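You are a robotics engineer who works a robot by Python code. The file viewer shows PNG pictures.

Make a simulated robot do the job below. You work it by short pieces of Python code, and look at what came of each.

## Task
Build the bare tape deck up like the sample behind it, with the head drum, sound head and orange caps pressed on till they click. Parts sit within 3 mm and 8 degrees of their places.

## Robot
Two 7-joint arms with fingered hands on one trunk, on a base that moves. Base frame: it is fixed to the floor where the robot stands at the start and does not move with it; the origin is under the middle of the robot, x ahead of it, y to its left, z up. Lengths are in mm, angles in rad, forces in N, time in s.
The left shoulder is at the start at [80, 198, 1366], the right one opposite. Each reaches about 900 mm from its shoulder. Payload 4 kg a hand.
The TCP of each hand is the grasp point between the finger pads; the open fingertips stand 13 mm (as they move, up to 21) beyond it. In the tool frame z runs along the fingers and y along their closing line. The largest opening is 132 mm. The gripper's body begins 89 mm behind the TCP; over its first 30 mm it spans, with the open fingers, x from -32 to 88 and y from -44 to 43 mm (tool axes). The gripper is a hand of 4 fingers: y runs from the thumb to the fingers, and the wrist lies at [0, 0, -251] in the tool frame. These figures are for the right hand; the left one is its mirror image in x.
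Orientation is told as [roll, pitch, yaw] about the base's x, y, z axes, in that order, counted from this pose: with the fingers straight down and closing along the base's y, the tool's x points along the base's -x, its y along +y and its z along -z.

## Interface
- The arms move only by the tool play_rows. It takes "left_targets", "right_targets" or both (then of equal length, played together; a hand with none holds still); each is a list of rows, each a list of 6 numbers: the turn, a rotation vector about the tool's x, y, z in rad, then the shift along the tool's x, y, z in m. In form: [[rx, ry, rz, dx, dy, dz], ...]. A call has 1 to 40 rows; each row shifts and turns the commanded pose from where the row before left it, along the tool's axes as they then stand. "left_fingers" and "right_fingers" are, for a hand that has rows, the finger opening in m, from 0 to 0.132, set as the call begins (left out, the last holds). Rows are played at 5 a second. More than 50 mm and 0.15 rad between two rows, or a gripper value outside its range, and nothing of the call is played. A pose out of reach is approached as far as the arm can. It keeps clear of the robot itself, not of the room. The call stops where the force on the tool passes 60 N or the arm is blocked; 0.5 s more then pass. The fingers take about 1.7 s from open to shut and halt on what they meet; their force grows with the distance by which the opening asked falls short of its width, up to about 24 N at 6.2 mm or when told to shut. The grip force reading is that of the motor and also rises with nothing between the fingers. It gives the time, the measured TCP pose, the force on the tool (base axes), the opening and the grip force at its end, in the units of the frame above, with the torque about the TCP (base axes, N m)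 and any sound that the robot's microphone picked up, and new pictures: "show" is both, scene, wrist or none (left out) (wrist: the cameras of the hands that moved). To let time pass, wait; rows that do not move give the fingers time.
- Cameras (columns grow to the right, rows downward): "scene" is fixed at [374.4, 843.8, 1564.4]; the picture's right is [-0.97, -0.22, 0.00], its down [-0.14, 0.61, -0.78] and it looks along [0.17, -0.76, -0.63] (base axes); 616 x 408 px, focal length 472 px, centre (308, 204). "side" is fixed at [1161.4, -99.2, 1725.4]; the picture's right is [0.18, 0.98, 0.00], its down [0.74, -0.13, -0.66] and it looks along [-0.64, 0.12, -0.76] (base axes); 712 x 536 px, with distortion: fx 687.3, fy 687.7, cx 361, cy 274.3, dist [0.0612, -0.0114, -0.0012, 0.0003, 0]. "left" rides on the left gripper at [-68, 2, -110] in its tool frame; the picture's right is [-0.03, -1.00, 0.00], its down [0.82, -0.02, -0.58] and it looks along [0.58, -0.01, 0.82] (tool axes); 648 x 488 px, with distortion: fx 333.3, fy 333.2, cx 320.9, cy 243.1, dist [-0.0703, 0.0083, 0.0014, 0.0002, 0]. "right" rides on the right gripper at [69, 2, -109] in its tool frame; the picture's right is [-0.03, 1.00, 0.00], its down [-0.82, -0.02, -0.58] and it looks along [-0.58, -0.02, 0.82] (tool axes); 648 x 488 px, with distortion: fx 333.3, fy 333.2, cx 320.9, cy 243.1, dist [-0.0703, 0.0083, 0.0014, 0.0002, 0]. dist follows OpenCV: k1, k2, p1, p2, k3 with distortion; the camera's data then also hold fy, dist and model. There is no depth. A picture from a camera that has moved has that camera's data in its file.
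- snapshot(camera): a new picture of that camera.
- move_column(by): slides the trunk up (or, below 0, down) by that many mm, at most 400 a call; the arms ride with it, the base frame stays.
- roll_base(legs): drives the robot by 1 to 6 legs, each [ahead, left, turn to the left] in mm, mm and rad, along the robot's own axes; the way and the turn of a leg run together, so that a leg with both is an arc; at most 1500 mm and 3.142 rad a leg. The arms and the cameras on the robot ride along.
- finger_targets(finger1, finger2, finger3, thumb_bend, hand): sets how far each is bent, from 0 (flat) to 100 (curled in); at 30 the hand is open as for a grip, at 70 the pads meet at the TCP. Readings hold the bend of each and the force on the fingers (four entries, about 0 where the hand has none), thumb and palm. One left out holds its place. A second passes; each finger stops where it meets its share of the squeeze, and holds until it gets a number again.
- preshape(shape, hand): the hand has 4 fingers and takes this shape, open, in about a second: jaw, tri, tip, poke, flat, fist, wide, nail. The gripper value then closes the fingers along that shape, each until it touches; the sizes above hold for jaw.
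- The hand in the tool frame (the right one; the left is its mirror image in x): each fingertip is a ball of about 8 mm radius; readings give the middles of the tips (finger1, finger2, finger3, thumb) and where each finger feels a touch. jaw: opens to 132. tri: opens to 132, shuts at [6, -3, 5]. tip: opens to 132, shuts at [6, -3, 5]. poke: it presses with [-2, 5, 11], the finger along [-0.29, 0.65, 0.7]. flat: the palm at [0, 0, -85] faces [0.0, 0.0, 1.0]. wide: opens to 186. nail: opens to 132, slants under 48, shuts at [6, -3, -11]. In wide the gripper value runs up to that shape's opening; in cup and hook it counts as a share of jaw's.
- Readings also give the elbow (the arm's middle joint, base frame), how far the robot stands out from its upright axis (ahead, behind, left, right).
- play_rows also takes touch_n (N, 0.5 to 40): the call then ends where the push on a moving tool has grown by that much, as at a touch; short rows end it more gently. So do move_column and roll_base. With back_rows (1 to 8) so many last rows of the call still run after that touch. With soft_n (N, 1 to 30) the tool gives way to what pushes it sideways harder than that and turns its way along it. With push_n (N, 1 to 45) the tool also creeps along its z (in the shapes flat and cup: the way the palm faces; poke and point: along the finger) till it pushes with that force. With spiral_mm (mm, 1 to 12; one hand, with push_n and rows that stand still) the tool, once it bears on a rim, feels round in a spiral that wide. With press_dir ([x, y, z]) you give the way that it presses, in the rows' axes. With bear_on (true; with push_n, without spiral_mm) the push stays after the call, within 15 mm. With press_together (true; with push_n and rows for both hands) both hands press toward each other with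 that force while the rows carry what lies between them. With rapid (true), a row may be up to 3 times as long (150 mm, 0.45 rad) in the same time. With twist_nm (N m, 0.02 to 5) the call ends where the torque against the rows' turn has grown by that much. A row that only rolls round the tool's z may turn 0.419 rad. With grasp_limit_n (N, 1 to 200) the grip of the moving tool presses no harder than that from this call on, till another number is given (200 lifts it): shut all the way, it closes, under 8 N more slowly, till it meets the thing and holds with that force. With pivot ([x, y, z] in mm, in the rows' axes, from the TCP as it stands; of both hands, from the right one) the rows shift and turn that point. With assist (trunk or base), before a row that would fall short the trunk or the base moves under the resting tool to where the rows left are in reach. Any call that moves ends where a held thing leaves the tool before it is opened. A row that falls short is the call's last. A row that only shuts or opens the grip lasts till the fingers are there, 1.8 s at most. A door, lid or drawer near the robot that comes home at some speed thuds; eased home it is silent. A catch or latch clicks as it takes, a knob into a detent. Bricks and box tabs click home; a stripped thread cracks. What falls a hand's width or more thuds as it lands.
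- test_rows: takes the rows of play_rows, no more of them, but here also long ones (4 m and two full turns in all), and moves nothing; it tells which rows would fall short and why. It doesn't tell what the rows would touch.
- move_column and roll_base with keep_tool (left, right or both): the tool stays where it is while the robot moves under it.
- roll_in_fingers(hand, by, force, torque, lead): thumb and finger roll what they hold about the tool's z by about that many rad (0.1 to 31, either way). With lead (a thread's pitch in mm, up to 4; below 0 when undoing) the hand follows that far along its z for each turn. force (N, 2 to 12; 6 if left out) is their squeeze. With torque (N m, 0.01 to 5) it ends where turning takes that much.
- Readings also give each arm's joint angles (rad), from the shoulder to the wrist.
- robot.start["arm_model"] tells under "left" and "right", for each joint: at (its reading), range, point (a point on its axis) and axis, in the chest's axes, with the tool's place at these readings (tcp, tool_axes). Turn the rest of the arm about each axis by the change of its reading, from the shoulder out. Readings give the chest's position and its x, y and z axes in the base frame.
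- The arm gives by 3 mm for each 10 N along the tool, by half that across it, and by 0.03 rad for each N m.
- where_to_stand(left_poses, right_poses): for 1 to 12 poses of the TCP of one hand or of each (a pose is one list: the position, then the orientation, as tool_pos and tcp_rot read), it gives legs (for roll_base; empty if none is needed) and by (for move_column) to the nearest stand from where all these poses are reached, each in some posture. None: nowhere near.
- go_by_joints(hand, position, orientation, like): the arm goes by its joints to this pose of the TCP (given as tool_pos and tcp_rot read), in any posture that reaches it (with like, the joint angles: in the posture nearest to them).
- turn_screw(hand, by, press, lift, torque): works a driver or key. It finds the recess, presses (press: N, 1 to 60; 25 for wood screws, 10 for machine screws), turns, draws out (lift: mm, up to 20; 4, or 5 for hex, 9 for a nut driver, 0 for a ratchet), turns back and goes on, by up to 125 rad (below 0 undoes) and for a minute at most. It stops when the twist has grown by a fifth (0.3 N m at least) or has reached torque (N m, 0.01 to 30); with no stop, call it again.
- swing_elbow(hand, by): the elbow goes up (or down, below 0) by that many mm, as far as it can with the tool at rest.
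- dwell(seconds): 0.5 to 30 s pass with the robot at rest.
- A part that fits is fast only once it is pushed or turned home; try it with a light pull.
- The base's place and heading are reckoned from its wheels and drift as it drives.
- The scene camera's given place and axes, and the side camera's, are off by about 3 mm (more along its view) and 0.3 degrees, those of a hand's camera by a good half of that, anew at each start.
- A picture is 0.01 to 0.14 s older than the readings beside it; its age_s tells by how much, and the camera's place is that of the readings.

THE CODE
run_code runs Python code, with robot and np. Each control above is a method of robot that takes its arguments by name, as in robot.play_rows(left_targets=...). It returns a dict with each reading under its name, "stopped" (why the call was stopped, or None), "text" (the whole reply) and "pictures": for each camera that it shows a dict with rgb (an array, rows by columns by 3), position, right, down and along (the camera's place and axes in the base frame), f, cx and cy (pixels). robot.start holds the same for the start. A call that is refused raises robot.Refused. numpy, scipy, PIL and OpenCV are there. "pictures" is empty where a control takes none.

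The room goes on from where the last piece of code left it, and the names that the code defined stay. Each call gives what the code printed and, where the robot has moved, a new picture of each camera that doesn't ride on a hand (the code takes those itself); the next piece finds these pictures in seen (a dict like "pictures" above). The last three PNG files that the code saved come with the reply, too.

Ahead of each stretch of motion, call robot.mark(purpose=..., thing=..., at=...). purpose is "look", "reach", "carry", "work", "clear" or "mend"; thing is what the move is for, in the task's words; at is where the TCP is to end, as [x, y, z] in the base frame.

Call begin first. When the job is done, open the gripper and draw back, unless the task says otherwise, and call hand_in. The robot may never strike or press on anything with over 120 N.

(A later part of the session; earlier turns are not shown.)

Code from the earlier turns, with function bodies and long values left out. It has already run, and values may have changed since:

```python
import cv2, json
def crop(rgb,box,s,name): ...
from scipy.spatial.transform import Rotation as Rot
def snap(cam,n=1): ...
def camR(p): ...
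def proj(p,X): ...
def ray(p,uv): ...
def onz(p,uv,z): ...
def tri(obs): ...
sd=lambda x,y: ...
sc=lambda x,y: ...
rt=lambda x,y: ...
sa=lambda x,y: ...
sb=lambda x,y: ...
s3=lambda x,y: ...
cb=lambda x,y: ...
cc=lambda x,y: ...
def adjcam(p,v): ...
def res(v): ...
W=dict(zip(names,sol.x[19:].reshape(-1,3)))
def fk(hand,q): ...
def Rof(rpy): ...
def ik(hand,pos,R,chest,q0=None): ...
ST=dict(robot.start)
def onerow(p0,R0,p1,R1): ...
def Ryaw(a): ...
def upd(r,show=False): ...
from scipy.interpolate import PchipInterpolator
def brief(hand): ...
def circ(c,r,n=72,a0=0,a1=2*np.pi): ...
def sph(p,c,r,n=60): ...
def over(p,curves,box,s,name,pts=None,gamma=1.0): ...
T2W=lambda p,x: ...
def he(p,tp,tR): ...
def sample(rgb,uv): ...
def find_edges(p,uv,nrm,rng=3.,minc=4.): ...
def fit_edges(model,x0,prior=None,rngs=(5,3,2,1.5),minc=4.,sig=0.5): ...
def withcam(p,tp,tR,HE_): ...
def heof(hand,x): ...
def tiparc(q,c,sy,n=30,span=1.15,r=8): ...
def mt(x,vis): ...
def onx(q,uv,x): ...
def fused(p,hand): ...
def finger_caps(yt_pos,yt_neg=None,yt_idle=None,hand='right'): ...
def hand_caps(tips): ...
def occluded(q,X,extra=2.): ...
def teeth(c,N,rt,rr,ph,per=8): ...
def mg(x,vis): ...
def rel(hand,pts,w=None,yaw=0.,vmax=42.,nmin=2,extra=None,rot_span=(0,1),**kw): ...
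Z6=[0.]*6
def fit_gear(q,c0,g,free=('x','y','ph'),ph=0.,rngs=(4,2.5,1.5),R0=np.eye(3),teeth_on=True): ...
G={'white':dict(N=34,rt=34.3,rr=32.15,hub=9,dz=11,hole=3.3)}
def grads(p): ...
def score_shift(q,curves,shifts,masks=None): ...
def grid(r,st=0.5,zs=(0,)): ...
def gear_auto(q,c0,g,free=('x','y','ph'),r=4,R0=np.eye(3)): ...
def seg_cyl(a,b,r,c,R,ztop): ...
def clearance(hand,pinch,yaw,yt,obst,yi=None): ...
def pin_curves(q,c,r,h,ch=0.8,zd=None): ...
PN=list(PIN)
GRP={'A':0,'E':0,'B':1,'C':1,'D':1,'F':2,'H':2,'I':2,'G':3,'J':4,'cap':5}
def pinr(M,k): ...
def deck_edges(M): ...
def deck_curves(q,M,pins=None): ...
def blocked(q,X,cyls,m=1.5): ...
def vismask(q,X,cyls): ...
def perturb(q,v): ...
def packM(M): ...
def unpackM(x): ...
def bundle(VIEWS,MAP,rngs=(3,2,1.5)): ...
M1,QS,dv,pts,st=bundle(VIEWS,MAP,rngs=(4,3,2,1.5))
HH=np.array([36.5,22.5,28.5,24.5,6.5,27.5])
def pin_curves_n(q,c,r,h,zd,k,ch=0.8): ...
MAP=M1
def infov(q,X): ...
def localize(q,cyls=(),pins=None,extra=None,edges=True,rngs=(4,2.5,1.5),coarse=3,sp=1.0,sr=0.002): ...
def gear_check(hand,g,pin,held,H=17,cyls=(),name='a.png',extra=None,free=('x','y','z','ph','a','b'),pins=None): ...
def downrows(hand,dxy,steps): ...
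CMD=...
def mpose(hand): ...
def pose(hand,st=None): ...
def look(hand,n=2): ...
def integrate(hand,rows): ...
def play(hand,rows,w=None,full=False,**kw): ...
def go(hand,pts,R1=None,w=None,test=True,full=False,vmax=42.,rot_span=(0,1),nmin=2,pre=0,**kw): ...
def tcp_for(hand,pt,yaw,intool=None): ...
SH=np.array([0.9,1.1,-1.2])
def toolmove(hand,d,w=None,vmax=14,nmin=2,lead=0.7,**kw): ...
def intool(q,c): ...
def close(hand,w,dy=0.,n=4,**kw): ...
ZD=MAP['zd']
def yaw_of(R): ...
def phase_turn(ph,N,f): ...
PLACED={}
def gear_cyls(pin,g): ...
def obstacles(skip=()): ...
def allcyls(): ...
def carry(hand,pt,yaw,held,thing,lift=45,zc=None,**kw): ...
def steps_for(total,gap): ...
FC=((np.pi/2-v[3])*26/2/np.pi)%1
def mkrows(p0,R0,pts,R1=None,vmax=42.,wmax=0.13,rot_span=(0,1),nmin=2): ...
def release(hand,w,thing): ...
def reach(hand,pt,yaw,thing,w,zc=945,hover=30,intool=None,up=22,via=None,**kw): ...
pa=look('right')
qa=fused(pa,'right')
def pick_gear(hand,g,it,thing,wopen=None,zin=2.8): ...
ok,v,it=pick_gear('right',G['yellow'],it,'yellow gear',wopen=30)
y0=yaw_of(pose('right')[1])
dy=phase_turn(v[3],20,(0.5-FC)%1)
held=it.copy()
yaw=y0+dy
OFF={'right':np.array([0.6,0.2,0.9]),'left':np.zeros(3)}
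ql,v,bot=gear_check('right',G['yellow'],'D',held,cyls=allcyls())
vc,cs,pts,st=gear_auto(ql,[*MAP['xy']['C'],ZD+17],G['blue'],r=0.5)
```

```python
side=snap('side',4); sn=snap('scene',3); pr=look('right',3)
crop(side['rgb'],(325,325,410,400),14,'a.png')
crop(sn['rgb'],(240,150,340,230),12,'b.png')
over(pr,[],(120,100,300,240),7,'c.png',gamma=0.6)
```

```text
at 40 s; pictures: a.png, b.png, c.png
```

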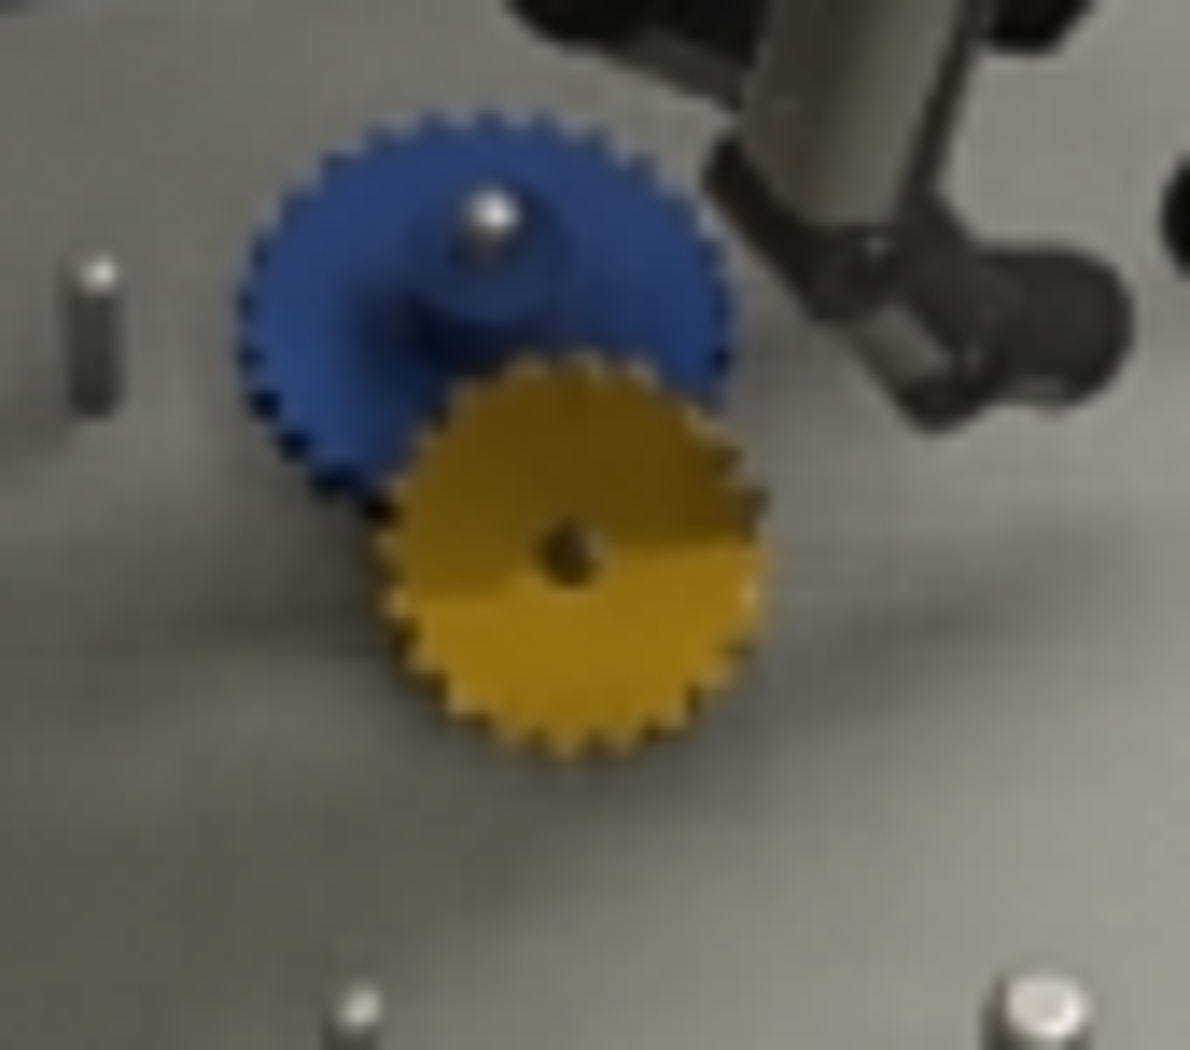

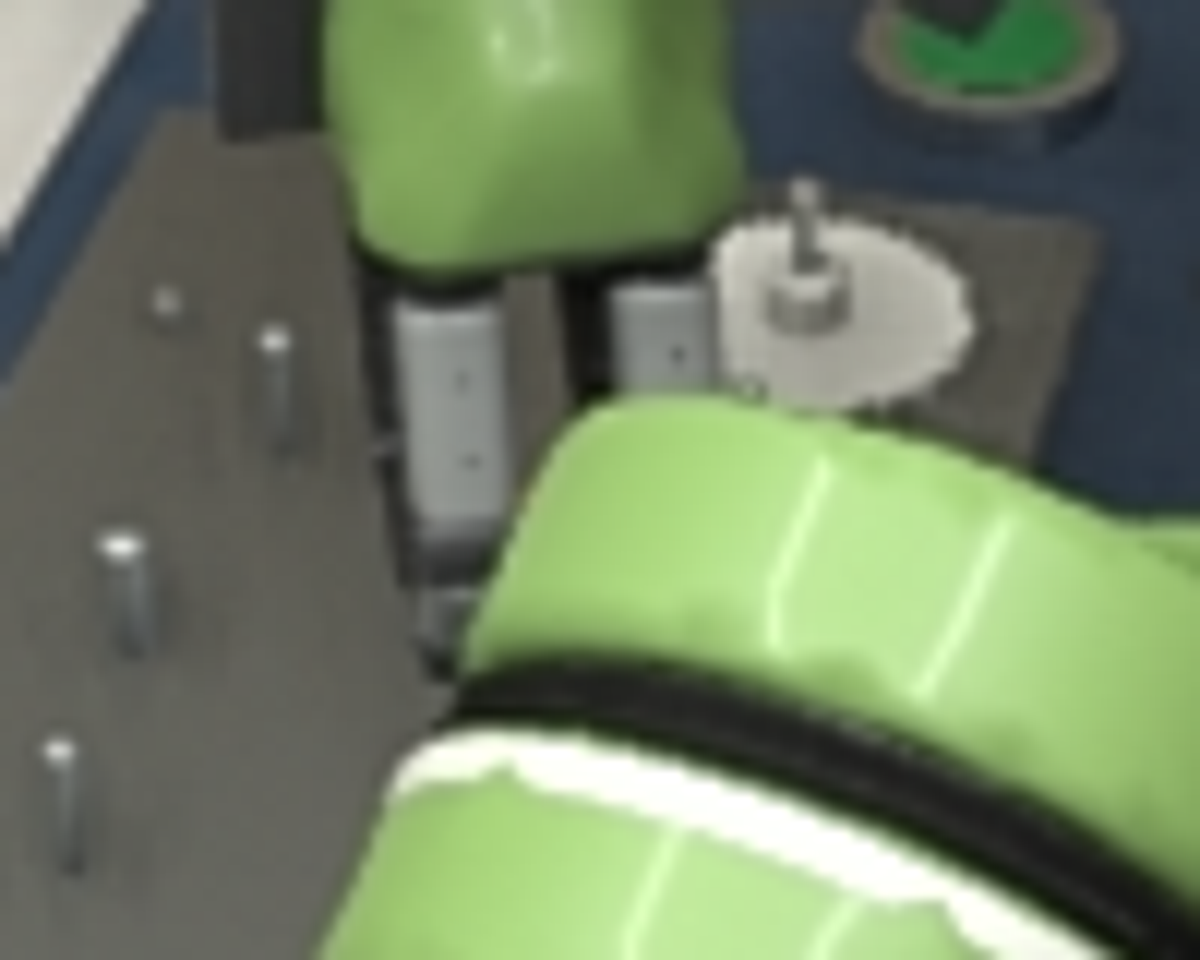

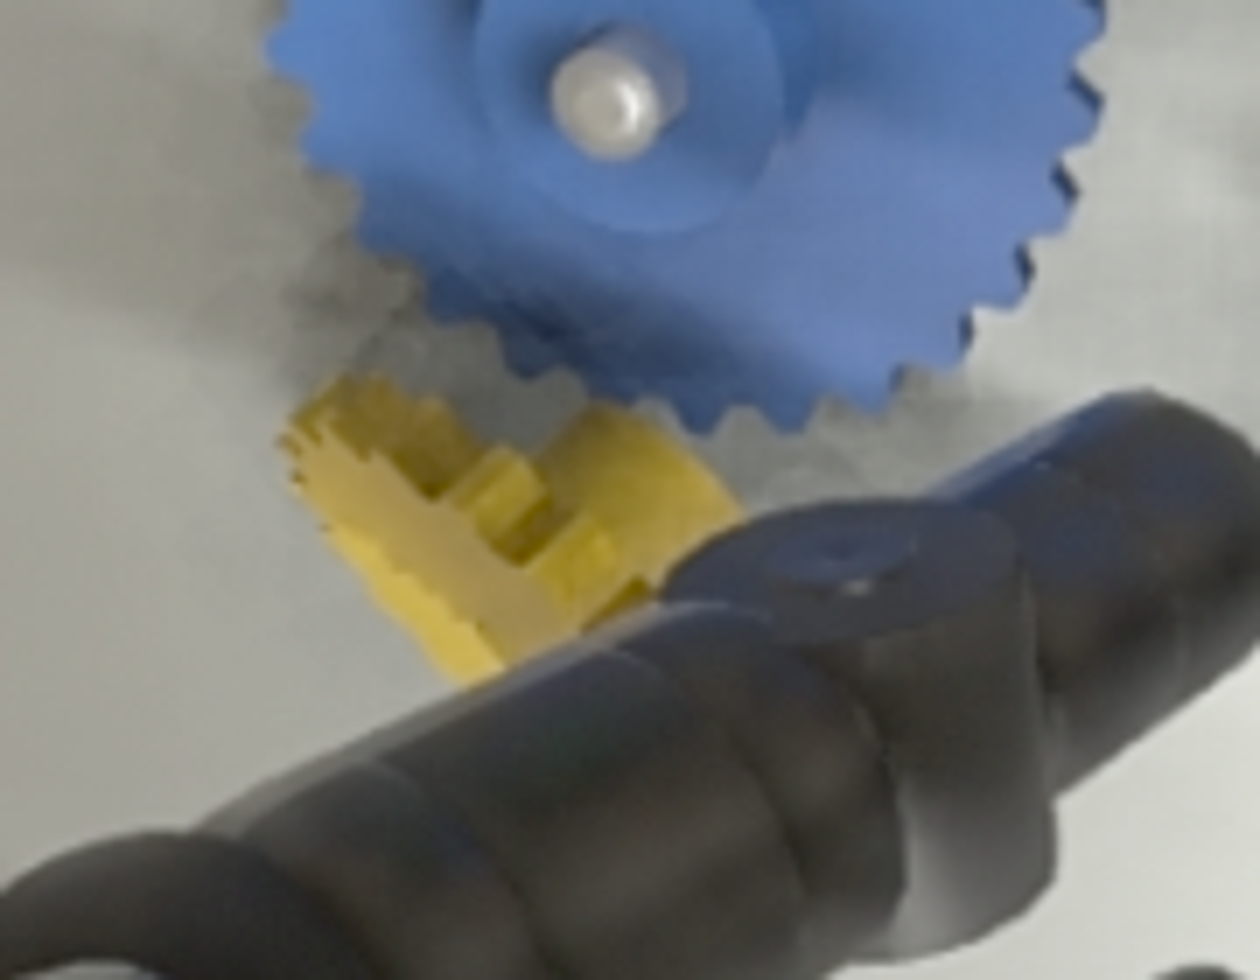

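```python
SIDEQ={k:QS[0][k] for k in ('position','right','down','along')}; SCENEQ={k:QS[1][k] for k in ('position','right','down','along')}
def fixed(p):
    q=dict(p); q.update(SIDEQ if p['name']=='side' else SCENEQ); q['lin']=q['rgb'].astype(np.float32); return q
qs=fixed(side); qr=localize(fused(pr,'right'),allcyls())
def gearR(psi,tilt):
    # the gear's z (towards the hub top): tilt from straight up, towards heading psi
    return Rot.from_euler('ZY',[psi,tilt]).as_matrix()
def fallen_curves(x,g=G['yellow']):
    R=gearR(x[3],x[4]); c=x[:3]   # c: middle of the flat back
    T=lambda X:X@R.T+c
    return dict(back=T(teeth([0,0,0],g['N'],g['rt'],g['rr'],x[5])),hole=T(circ([0,0,0],3.3,24)),face=T(teeth([0,0,6],g['N'],g['rt'],g['rr'],x[5])),hub=T(circ([0,0,17],9,48)),hub0=T(circ([0,0,6],9,48)))
c0=onz(qs,[325+571/14,325+553/14],ZD+18.4)[0]; print(c0)
def mf(x,vis):
    C=fallen_curves(x); n=gearR(x[3],x[4])[:,2]; out=[]
    for k in ('back','hole'): out.append((qs,proj(qs,C[k]),np.ones(len(C[k]),bool)))
    out.append((qr,proj(qr,C['back']),~occluded(qr,C['back'],1.5) if vis else None))
    if vis:
        rad=C['hub']-C['hub'].mean(0); m=(np.sum(rad*(qr['position']-C['hub']),1)>0)&~occluded(qr,C['hub'],1.)
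    out.append((qr,proj(qr,C['hub']),m if vis else None))
    return out
best=None
for psi in np.radians([160,166,172]):
  for ph in np.radians([0,6,12]):
    x,pts,st=fit_edges(mf,[*c0,psi,np.radians(136),ph],rngs=(3,2,1.5),prior=lambda x:np.array([(x[2]-ZD-18.4)/1.0,(x[4]-np.radians(136))/0.05]))
    print(x[:3],np.degrees(x[3:]),st)
    if best is None or st[0]/(st[1]+.15)>best[0]: best=(st[0]/(st[1]+.15),x,pts)
_,XF,pts=best; C=fallen_curves(XF); print(XF[:3],np.degrees(XF[3:]),'lowest',C['face'][:,2].min()-ZD,C['hub'][:,2].min()-ZD)
over(qs,[C['back'],C['hole']],(325,325,410,400),12,'a.png')
over(qr,[C['back'],(C['face'],(0,255,0)),C['hub']],(120,100,300,240),7,'b.png',gamma=0.6)
```

```text
loc [ 0.1   0.15 -0.49] [ 0.25  0.57 -2.06] (146, 0.18806400586343816)
[628.43   2.94 898.93]
[628.83   2.89 899.52] [158.19 141.49  -7.4 ] (208, 0.24745065865761362)
[628.82   2.87 899.48] [158.   141.13  10.36] (213, 0.24940338181487803)
[628.83   2.91 899.5 ] [158.33 141.46  10.72] (209, 0.252602100292288)
[628.84   3.   899.54] [162.01 142.    -4.06] (209, 0.2558331401829092)
[628.73   3.05 899.41] [181.42 143.02  11.89] (209, 0.2642866685172773)
[628.76   3.04 899.46] [180.77 143.1   29.34] (210, 0.27206284343462545)
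[628.88   3.09 899.57] [182.28 139.21  12.48] (207, 0.2714809538266785)
[628.81   2.97 899.44] [174.24 136.72   5.69] (209, 0.3172353253899559)
[628.78   3.06 899.48] [181.62 143.21  12.13] (209, 0.2687766666940628)
[628.82   2.87 899.48] [158.   141.13  10.36] lowest 1.5942602450963932 0.06643180035018759
at 40 s; pictures: a.png, b.png
```

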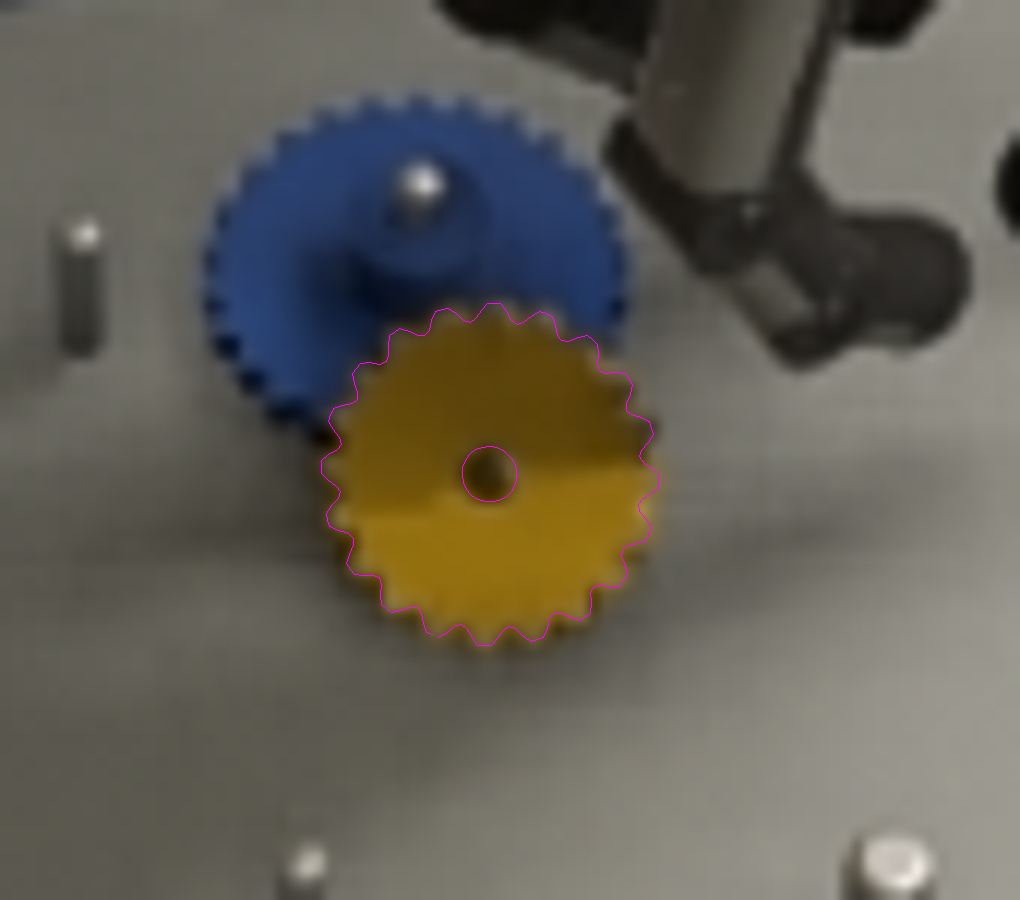

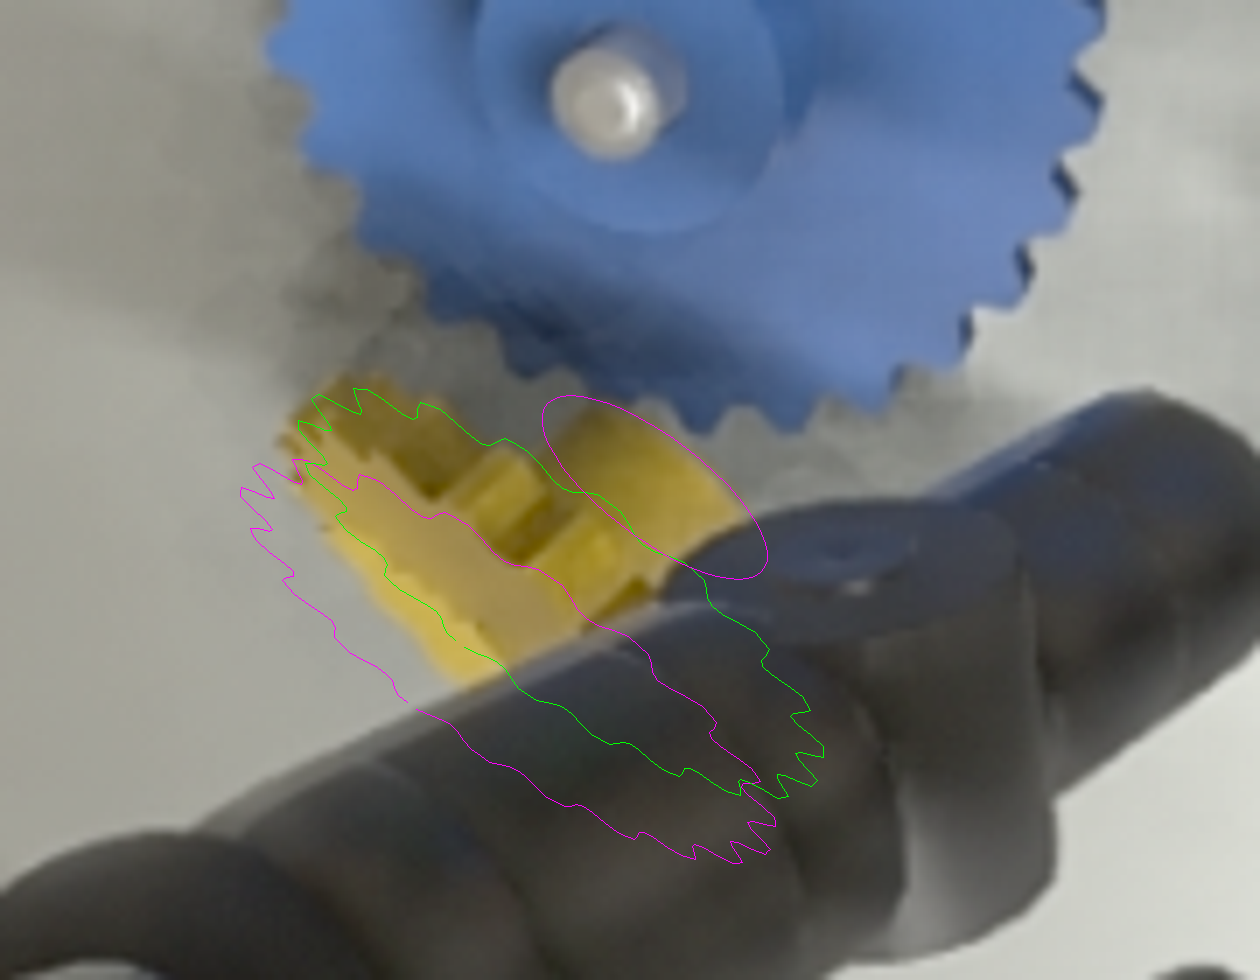

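```python
from scipy.optimize import minimize
def hsv(p): return cv2.cvtColor(p['rgb'].astype(np.float32)/255,cv2.COLOR_RGB2HSV)
def render(q,polys,box,ss=4):
    im=np.zeros(((box[3]-box[1])*ss,(box[2]-box[0])*ss),np.uint8)
    for X in polys:
        uv=(proj(q,X)-box[:2])*ss-0.5
        cv2.fillConvexPoly(im,cv2.convexHull(np.round(uv*16).astype(np.int32)),255,cv2.LINE_8,4)
    return cv2.resize(im.astype(np.float32)/255,(box[2]-box[0],box[3]-box[1]),interpolation=cv2.INTER_AREA)
def ymask(p,box):
    r=p['rgb'][box[1]:box[3],box[0]:box[2]].astype(np.float32)
    return np.clip(((r[...,0]-r[...,2])/(r[...,0]+r[...,2]+10)-0.15)/0.35,0,1)
br=(140,135,260,225); bs=(345,342,388,386)
mr=ymask(qr,br); ms=ymask(qs,bs)
valid=((qr['rgb'][br[1]:br[3],br[0]:br[2]].astype(int).sum(2)>150)|(mr>0.5))
yy,xx=np.mgrid[br[1]:br[3],br[0]:br[2]]
valid=(yy<(100+690/7)-(xx-(120+460/7))*0.47)&(xx<226)
def polys(x):
    R=gearR(x[3],x[4]); T=lambda X:X@R.T+x[:3]
    return [T(np.vstack([circ([0,0,0],19.5,40),circ([0,0,6],19.5,40)])),T(np.vstack([circ([0,0,6],9,30),circ([0,0,17],9,30)]))]
def cost(x):
    Pp=polys(x); return (np.abs(render(qr,Pp,br)-mr)*valid).sum()+3*np.abs(render(qs,Pp,bs)-ms).sum()+5*(Pp[0][:,2].min()-ZD)**2+5*(Pp[1][:,2].min()-ZD)**2
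out=[]
for psi in (145,160,175):
    x0=np.array([628.8,2.9,899,np.radians(psi),np.radians(134)])
    s=minimize(cost,x0,method='Nelder-Mead',options=dict(initial_simplex=np.vstack([x0,x0+np.diag([2,2,2,.1,.1])]),maxfev=700,xatol=.01,fatol=.05)); out.append(s)
    print(s.x[:3],np.degrees(s.x[3:]),s.fun,[p_[:,2].min()-ZD for p_ in polys(s.x)])
XF=np.r_[min(out,key=lambda s:s.fun).x,0.]; C=fallen_curves(XF)
over(qs,[C['back'],C['hole']],(325,325,410,400),12,'a.png')
over(qr,[C['back'],(C['face'],(0,255,0)),C['hub']],(120,100,300,240),7,'b.png',gamma=0.6)
```

```text
[629.43   1.77 897.9 ] [144.03 131.92] 275.04815968186773 [np.float64(-1.1559118996492543), np.float64(-0.6915460539601099)]
[629.41   1.72 897.83] [143.86 131.87] 274.3369238228409 [np.float64(-1.2263803260593704), np.float64(-0.7499167179495316)]
[629.42   1.7  897.83] [144.05 131.62] 276.88178317594554 [np.float64(-1.266706443228486), np.float64(-0.7241331334219012)]
at 40 s; pictures: a.png, b.png
```

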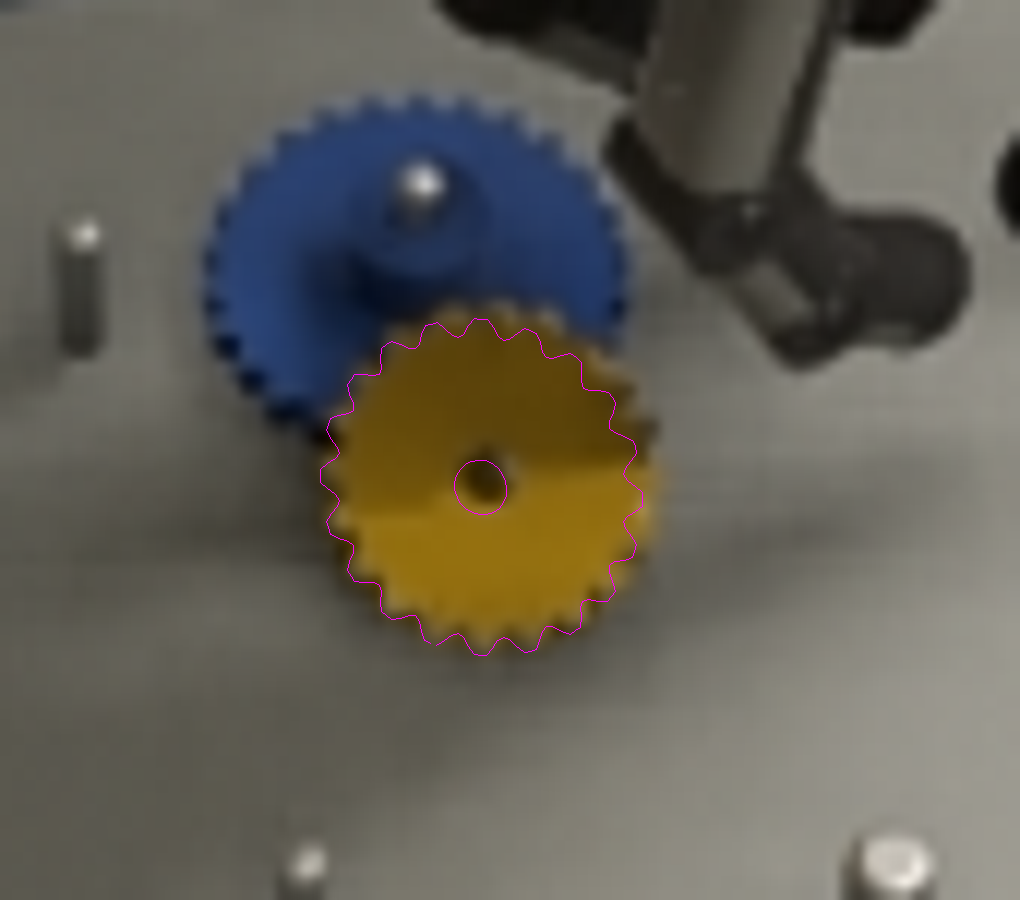

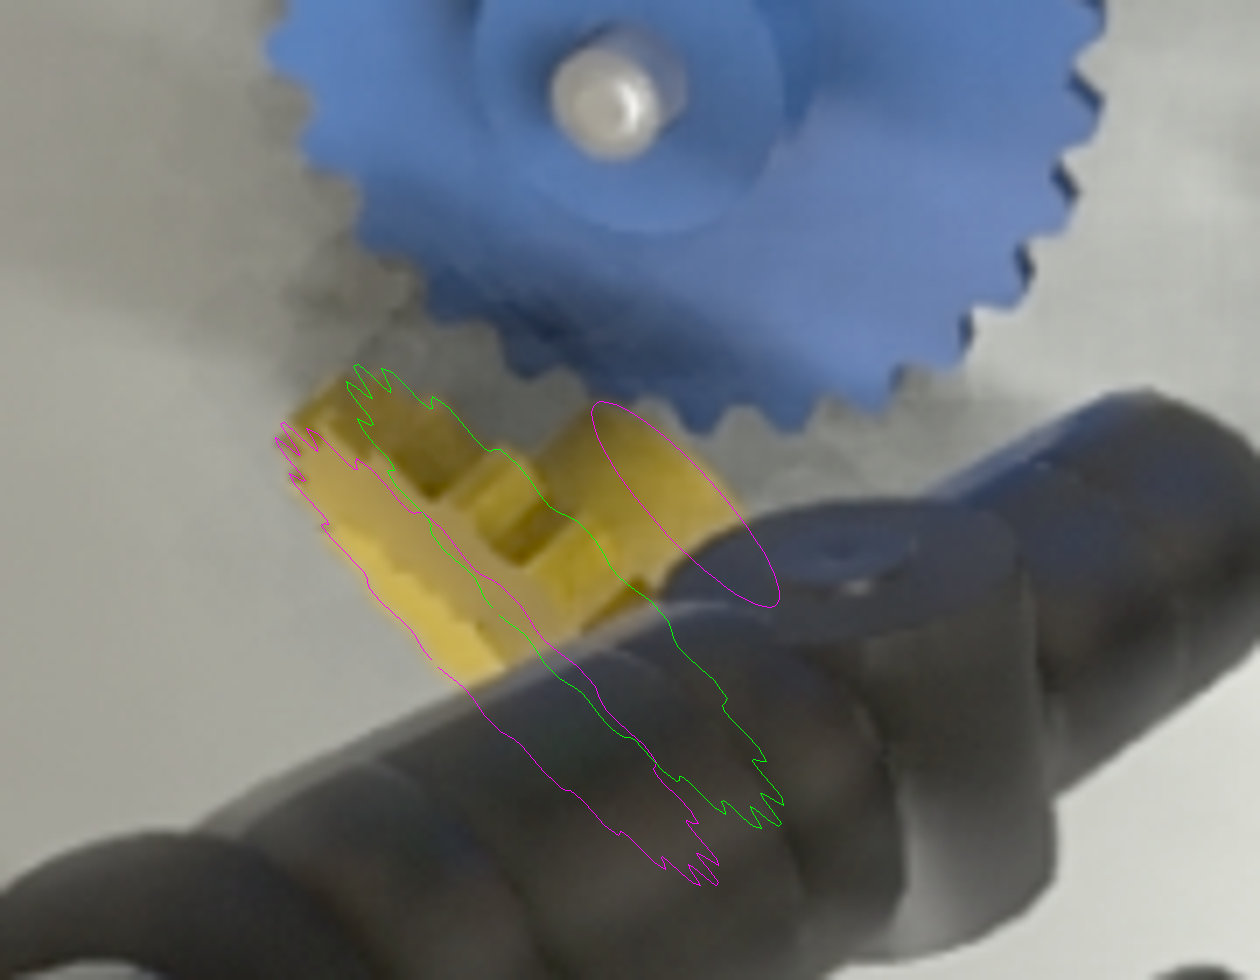

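```python
def body_caps(hand):
    s=1 if hand=='right' else -1; A=lambda x,y,z:np.array([s*x,y,z],float)
    return [(A(18,-30,-102),A(18,30,-102),18),(A(-18,-30,-102),A(-18,30,-102),18),(A(0,0,-110),A(0,0,-240),42),(A(30,0,-115),A(70,0,-115),9),(A(73,-6,-113),A(73,8,-113),19),(A(-42,0,-115),A(-42,0,-150),14)]
def full_clear(hand,tp,R,tips,obst,n=3,skip_idle=False):
    caps=hand_caps(tips)+body_caps(hand); o=[]
    Wc=[(tp+R@a,tp+R@b,r) for a,b,r in caps]
    for k,(c,Rr,zt) in obst.items(): o.append((min(seg_cyl(a,b,r,np.array(c),Rr,zt) for a,b,r in Wc),k))
    o.append((min(min(a[2],b[2])-r for a,b,r in Wc)-ZD,'deck level'))
    return [(round(float(d),1),k) for d,k in sorted(o)[:n]]
def Rlean(yaw,lean): # lean>0: top of the hand towards the camera side
    return Ryaw(yaw)@Rot.from_rotvec([0,-lean,0]).as_matrix()
cY=np.array([629.2,2.2,898.3]); psi=np.radians(144.5); nY=gearR(psi,np.radians(133))[:,2]; pin_pt=cY+2.8*nY
T4=lambda y:[[18,y,5],[18,-y,5],[-18,y,5],[-18,-y,5]]
ob=obstacles(); ob['green1']=(W['green1'][:2],10,895); ob['cube']=(W['cube'][:2],15,896)
for lean in (40,44,48):
    R=Rlean(psi-np.pi,np.radians(lean)); tp=pin_pt-R@[18,0,5]
    print(lean,'tool x',R[:,0],'n',nY,tp,full_clear('right',tp,R,T4(32),ob,4))
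    p0,R0=pose('right')
    rows=mkrows(p0,R0,[tp-R[:,2]*28],R)+[[0,0,0,0,0,.028]]
    print(robot.test_rows(right_targets=[[float(x) for x in r] for r in rows])['text'][:300])
    for yawf,phi in [(-36,35),(-60,35),(-75,40)]:
        Rf=Rlean(np.radians(yawf),-np.radians(phi)); tf=np.array([645,-5,ZD+19])-Rf@[18,0,5]
        rr=rows+[onerow(tp,R,tp+[0,0,25],R),onerow(tp+[0,0,25],R,tf+[0,0,10],Rf)]
        print('   ',yawf,phi,full_clear('right',tf,Rf,[[18,25,5],[18,-25,5]],ob,3),robot.test_rows(right_targets=[[float(x) for x in r] for r in rr])['text'][:200])
```

```text
40 tool x [-0.62  0.44 -0.64] n [-0.6   0.42 -0.68] [636.14  -2.75 911.79] [(2.7, 'gC0'), (5.0, 'B'), (7.4, 'deck level'), (11.7, 'gC1')]
every row is in reach
right fingertips at the last pose, as now bent (base frame): [[637.0, 14.0, 896.0], [661.0, 0.0, 919.0], [648.0, -20.0, 919.0], [624.0, -7.0, 896.0]]
    -36 35 [(10.5, 'deck level'), (10.6, 'G'), (18.3, 'gC0')] right hand would fall short: row 16 (row 16: the arm is stretched; short by 5.0 mm and 0.14 rad; the last pose is in reach with the trunk moved by -100.0 mm; with assist the robot looks for a place fr
    -60 35 [(10.2, 'gC0'), (10.5, 'deck level'), (18.1, 'B')] every row is in reach
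right fingertips at the last pose, as now bent (base frame): [[659.0, 4.0, 909.0], [675.0, -20.0, 889.0], [656.0, -34.0, 889.0], [638.0, -10.0, 909.0]]
    -75 40 [(7.1, 'gC0'), (9.8, 'H'), (10.5, 'deck level')] right hand would fall short: row 16 (row 16: joint 5 at its end (1 is at the shoulder); short by 5.0 mm and 0.175 rad; another posture of the arm reaches the last pose; with assist the robot looks for
44 tool x [-0.59  0.42 -0.69] n [-0.6   0.42 -0.68] [635.25  -2.11 912.49] [(2.7, 'gC0'), (5.0, 'B'), (7.4, 'deck level'), (11.1, 'gC1')]
every row is in reach
right fingertips at the last pose, as now bent (base frame): [[637.0, 14.0, 896.0], [659.0, 1.0, 921.0], [647.0, -20.0, 921.0], [624.0, -7.0, 896.0]]
    -36 35 [(10.5, 'deck level'), (10.6, 'G'), (18.3, 'gC0')] right hand would fall short: row 17 (row 17: the arm is stretched; short by 5.0 mm and 0.14 rad; the last pose is in reach with the trunk moved by -100.0 mm; with assist the robot looks for a place fr
    -60 35 [(10.2, 'gC0'), (10.5, 'deck level'), (18.1, 'B')] every row is in reach
right fingertips at the last pose, as now bent (base frame): [[659.0, 4.0, 909.0], [676.0, -20.0, 889.0], [656.0, -34.0, 889.0], [638.0, -10.0, 910.0]]
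    -75 40 [(7.1, 'gC0'), (9.8, 'H'), (10.5, 'deck level')] right hand would fall short: row 17 (row 17: joint 5 at its end (1 is at the shoulder); short by 5.0 mm and 0.175 rad; another posture of the arm reaches the last pose; with assist the robot looks for
48 tool x [-0.54  0.39 -0.74] n [-0.6   0.42 -0.68] [634.31  -1.45 913.11] [(2.7, 'gC0'), (4.9, 'B'), (7.4, 'deck level'), (10.2, 'gC1')]
every row is in reach
right fingertips at the last pose, as now bent (base frame): [[637.0, 14.0, 896.0], [658.0, 2.0, 923.0], [645.0, -19.0, 923.0], [624.0, -7.0, 896.0]]
    -36 35 [(10.5, 'deck level'), (10.6, 'G'), (18.3, 'gC0')] right hand would fall short: row 17 (row 17: the arm is stretched; short by 5.0 mm and 0.14 rad; the last pose is in reach with the trunk moved by -100.0 mm; with assist the robot looks for a place fr
    -60 35 [(10.2, 'gC0'), (10.5, 'deck level'), (18.1, 'B')] every row is in reach
right fingertips at the last pose, as now bent (base frame): [[659.0, 3.0, 910.0], [676.0, -21.0, 889.0], [656.0, -34.0, 889.0], [638.0, -11.0, 910.0]]
    -75 40 [(7.1, 'gC0'), (9.8, 'H'), (10.5, 'deck level')] right hand would fall short: row 17 (row 17: joint 5 at its end (1 is at the shoulder); short by 5.0 mm and 0.175 rad; another posture of the arm reaches the last pose; with assist the robot looks for
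at 40 s; pictures: scene, side
```

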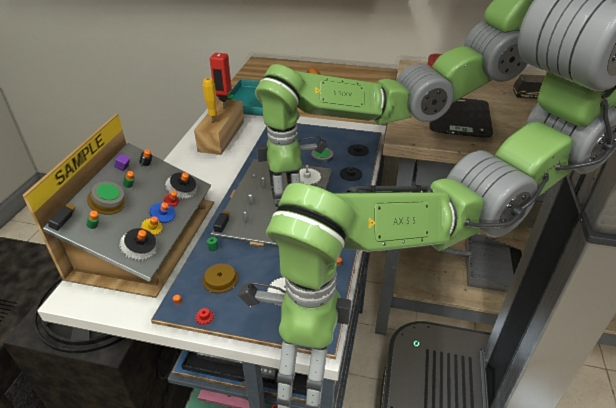

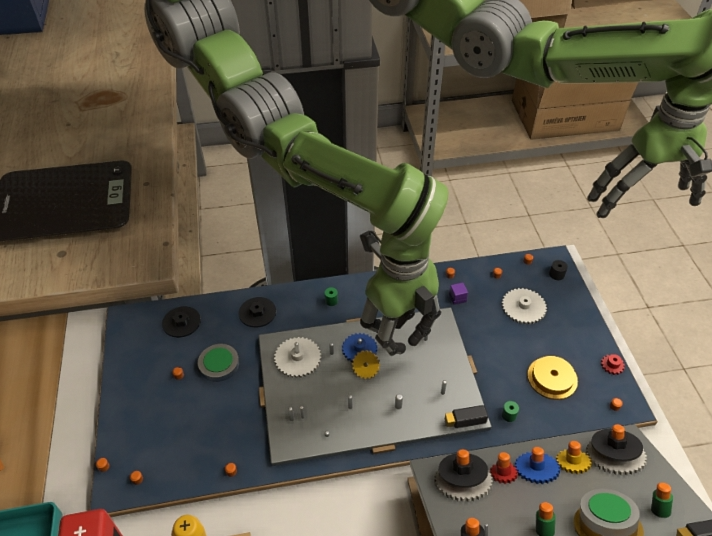

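```python
def path_clear(hand,rows,tips,ob,start=None):
    p,R=pose(hand) if start is None else start; best=[]
    for i,r in enumerate(rows):
        for f in (0.5,1):
            pp=p+R@np.array(r[3:])*1000*f; RR=R@Rot.from_rotvec(np.array(r[:3])*f).as_matrix()
            best.append((*full_clear(hand,pp,RR,tips,ob,1)[0],i))
        p,R=pp,RR
    return sorted(best)[:3]
CMD['right']=[qr['tp']-OFF['right'],qr['tR'].copy()]
RL=Rlean(psi-np.pi,np.radians(47)); tpg=pin_pt-RL@[18,0,5]-OFF['right']; hov=tpg-RL[:,2]*32
p0,R0=pose('right')
rows=mkrows(p0,R0,[(p0+hov)/2+[0,0,10],hov],RL,wmax=0.12)
ob2=dict(ob); ob2['yellow']=(cY[:2]+[-3,2],20,ZD+33)
print(len(rows),path_clear('right',rows,T4(32),ob2),robot.test_rows(right_targets=[[float(x) for x in r] for r in rows])['text'][:60])
if path_clear('right',rows,T4(32),ob2)[0][0]>2:
    robot.mark(purpose='mend',thing='yellow gear',at=list(hov))
    play('right',rows,w=48)
    pr=look('right',3); qr=localize(fused(pr,'right'),allcyls()+[(cY[:2],22,ZD,ZD+33)]); print(qr['tp']-pose('right')[0])
    C=fallen_curves(np.r_[cY,psi,np.radians(133),0])
    over(qr,qr['cs']+[C['back'],(C['face'],(0,255,0)),C['hub']],(0,0,648,400),2.3,'a.png',gamma=0.7,pts=qr['pts'])
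    over(qr,[],(230,70,410,230),7,'b.png',gamma=0.6)
```

```text
16 [(5.3, 'yellow', 0), (5.7, 'yellow', 0), (5.9, 'yellow', 1)] every row is in reach
right fingertips at the last pose, as 
right pos [613.4, 9.9, 935.4] rot [-0.005, -0.821, -0.609] F [0.6, -0.6, -0.1] w 47.9 gf 0.1 stopped: None
  >> right joints allow a turn about the tool's z of: [0.698, -5.585]
  cmd [614.9   11.77 933.89] reading-cmd [-1.5  -1.87  1.51]
loc [ 1.07  1.05 -1.01] [-2.27 -0.67 -1.16] (201, 0.25662657186616056)
[-0.85 -0.29  0.62]
at 43 s; pictures: scene, side, a.png, b.png
```

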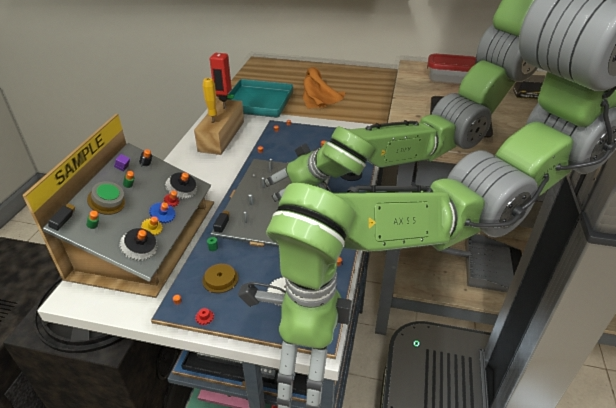

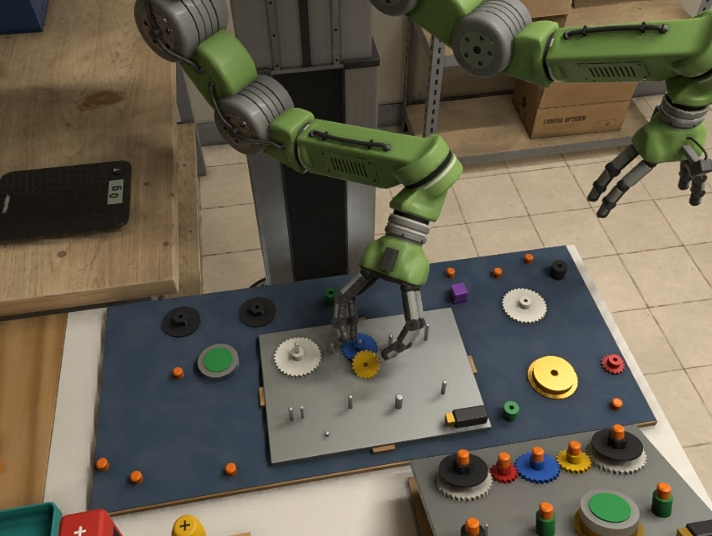

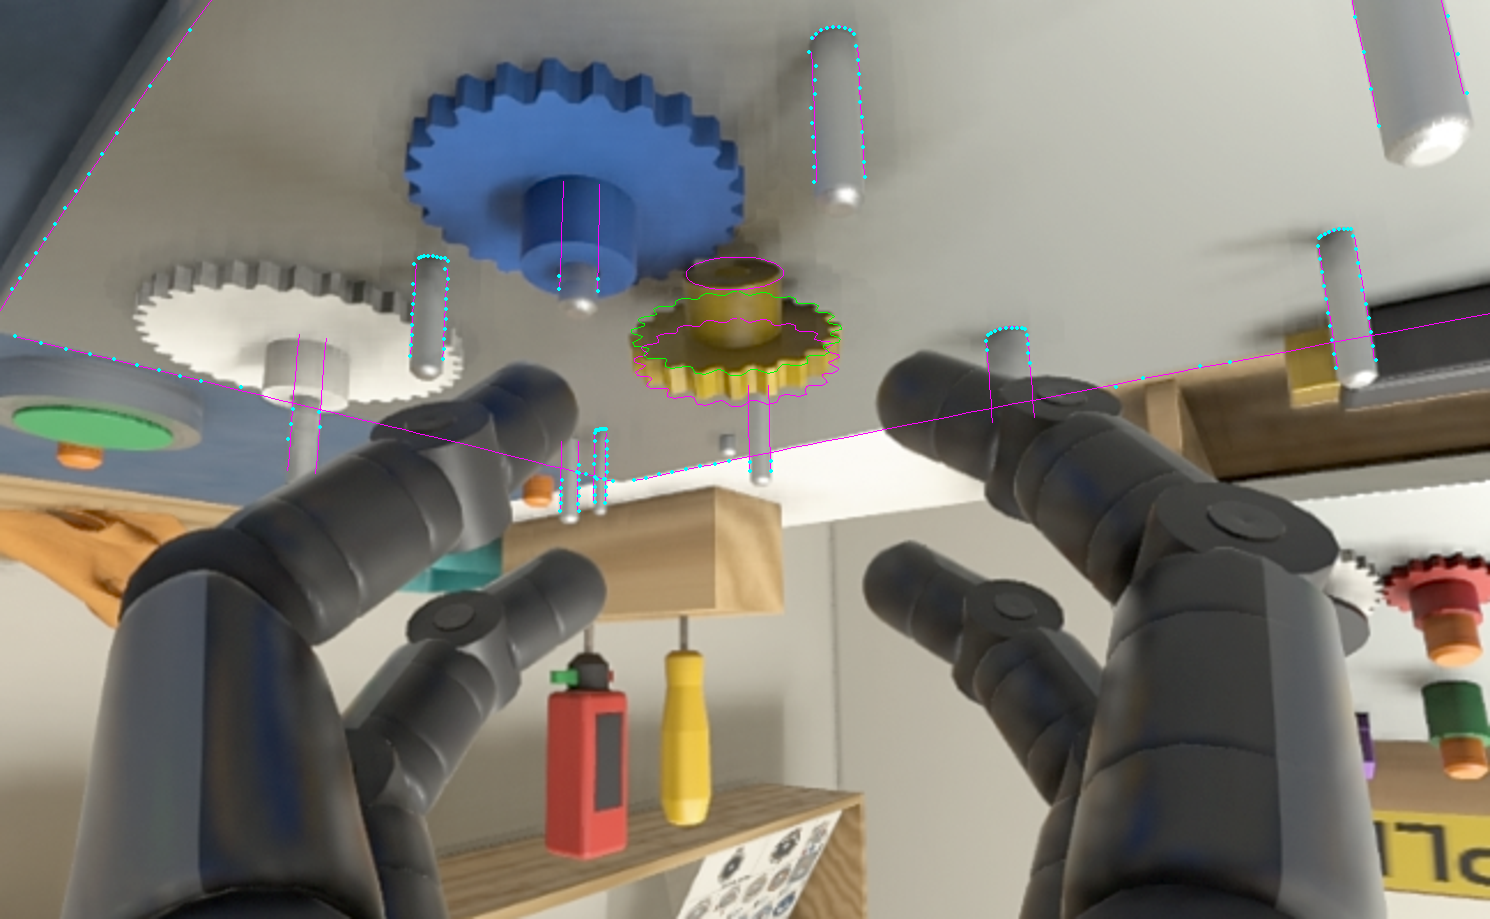

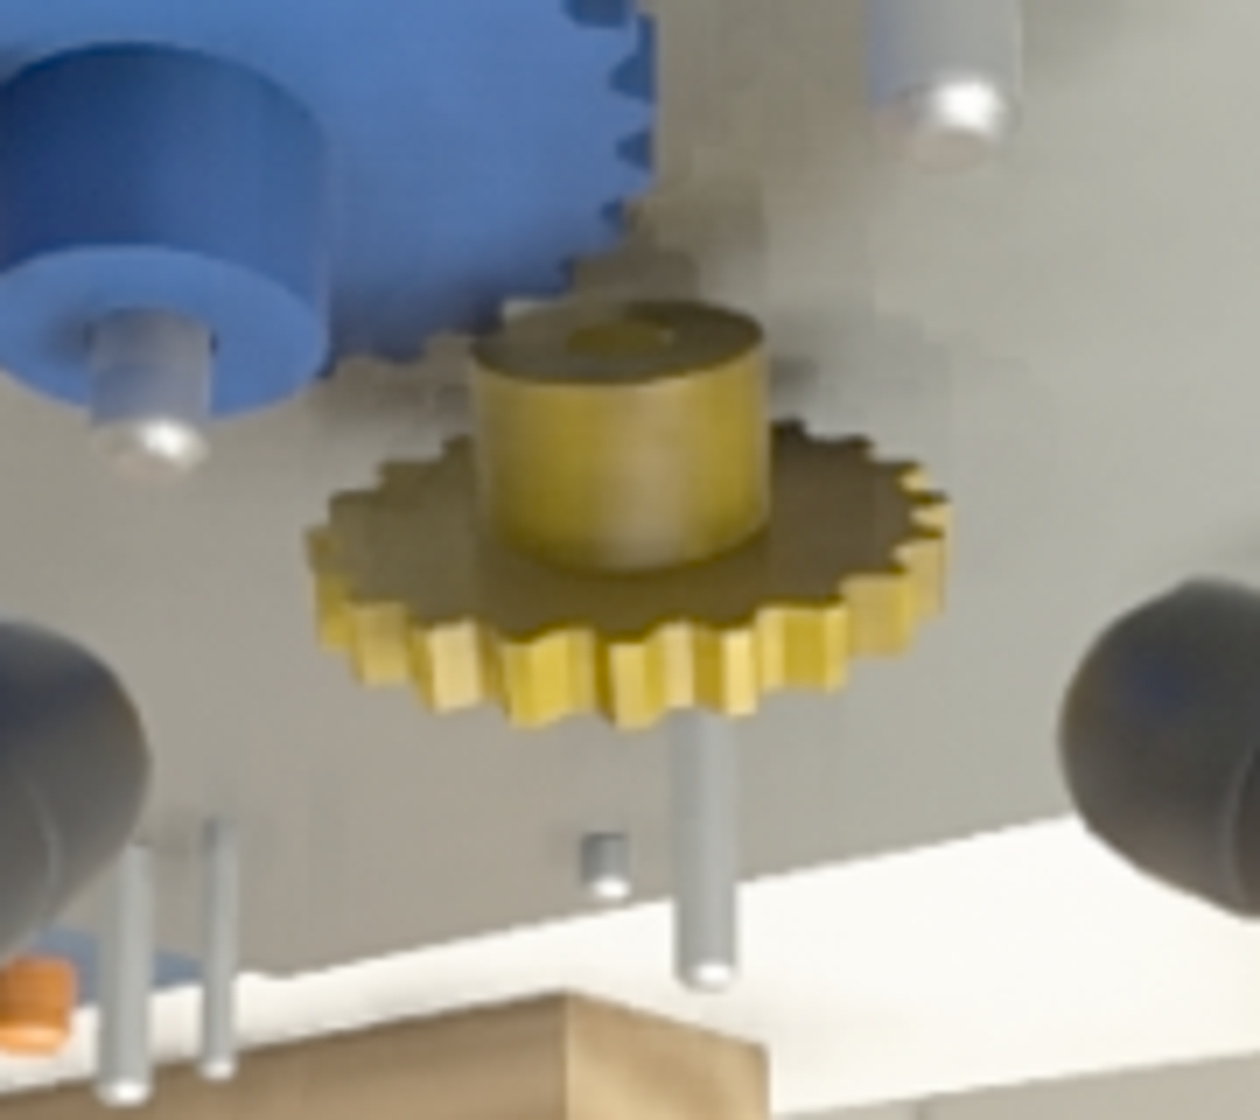

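```python
def fc2(x,g=G['yellow']):
    R=gearR(x[3],x[4]); T=lambda X:X@R.T+x[:3]  # x[:3]: middle of the disc's hub-side face
    return dict(back=T(teeth([0,0,-x[6]],g['N'],g['rt'],g['rr'],x[5])),face=T(teeth([0,0,0],g['N'],g['rt'],g['rr'],x[5])),hub=T(circ([0,0,11],9,48)),hub0=T(circ([0,0,0],9,48)))
def mkmodel(q):
    def mf(x,vis):
        C=fc2(x); out=[]
        for k in C:
            X=C[k]; m=None
            if vis:
                rad=X-X.mean(0); f=np.sum(rad*(q['position']-X),1)/np.linalg.norm(rad,axis=1)/np.linalg.norm(q['position']-X,axis=1)
                m={'back':f>0.15,'face':f>-0.65,'hub':f>-2,'hub0':f>0.1}[k]&~occluded(q,X,1.)
            out.append((q,proj(q,X),m))
        return out
    return mf
def fit_leaning(q,x0,phs=(0,4.5,9,13.5)):
    best=None
    for ph in np.radians(phs):
        x,pts,st=fit_edges(mkmodel(q),[*x0[:5],x0[5]+ph,x0[6]],rngs=(3,2,1.5),minc=3)
        if best is None or st[0]/(st[1]+.1)>best[0]: best=(st[0]/(st[1]+.1),x,pts,st)
    return best[1:]
XL,pts,st=fit_leaning(qr,[*(cY+6*nY),psi+0.03,np.radians(133),0,5.2]); print(XL[:3],np.degrees(XL[3:6]),XL[6],st)
C=fc2(XL); print('lowest',C['face'][:,2].min()-ZD,C['hub'][:,2].min()-ZD)
nL=gearR(XL[3],XL[4])[:,2]; mid=XL[:3]-nL*XL[6]/2; print('mid in tool',intool(qr,mid),'n in tool',nL@qr['tR'])
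over(qr,list(C.values()),(250,90,390,200),9,'a.png',gamma=0.6,pts=np.vstack([a[1] for a in pts]))
cur=[]
for k in PN: cur+=[circ([*MAP['xy'][k],ZD+HH[GRP[k]]],pinr(MAP,k)-1),(circ([*MAP['xy'][k],ZD+HH[GRP[k]]-1],pinr(MAP,k)),(0,255,0))]
cur+=[circ([*MAP['xy']['C'],ZD+16],9),circ([*MAP['xy']['C'],ZD+5],26.3),circ([*MAP['xy']['C'],ZD],26.3)]
over(qr,cur,(160,0,648,240),3.2,'b.png',gamma=0.8)
```

```text
[624.85   4.91 894.75] [147.41 135.4    2.35] 5.018798976470657 (240, 0.1549987623357975)
lowest -0.03931093783967299 0.06388499731031061
mid in tool [18.05  1.1  36.37] n in tool [ 1.   -0.03 -0.03]
at 43 s; pictures: a.png, b.png
```

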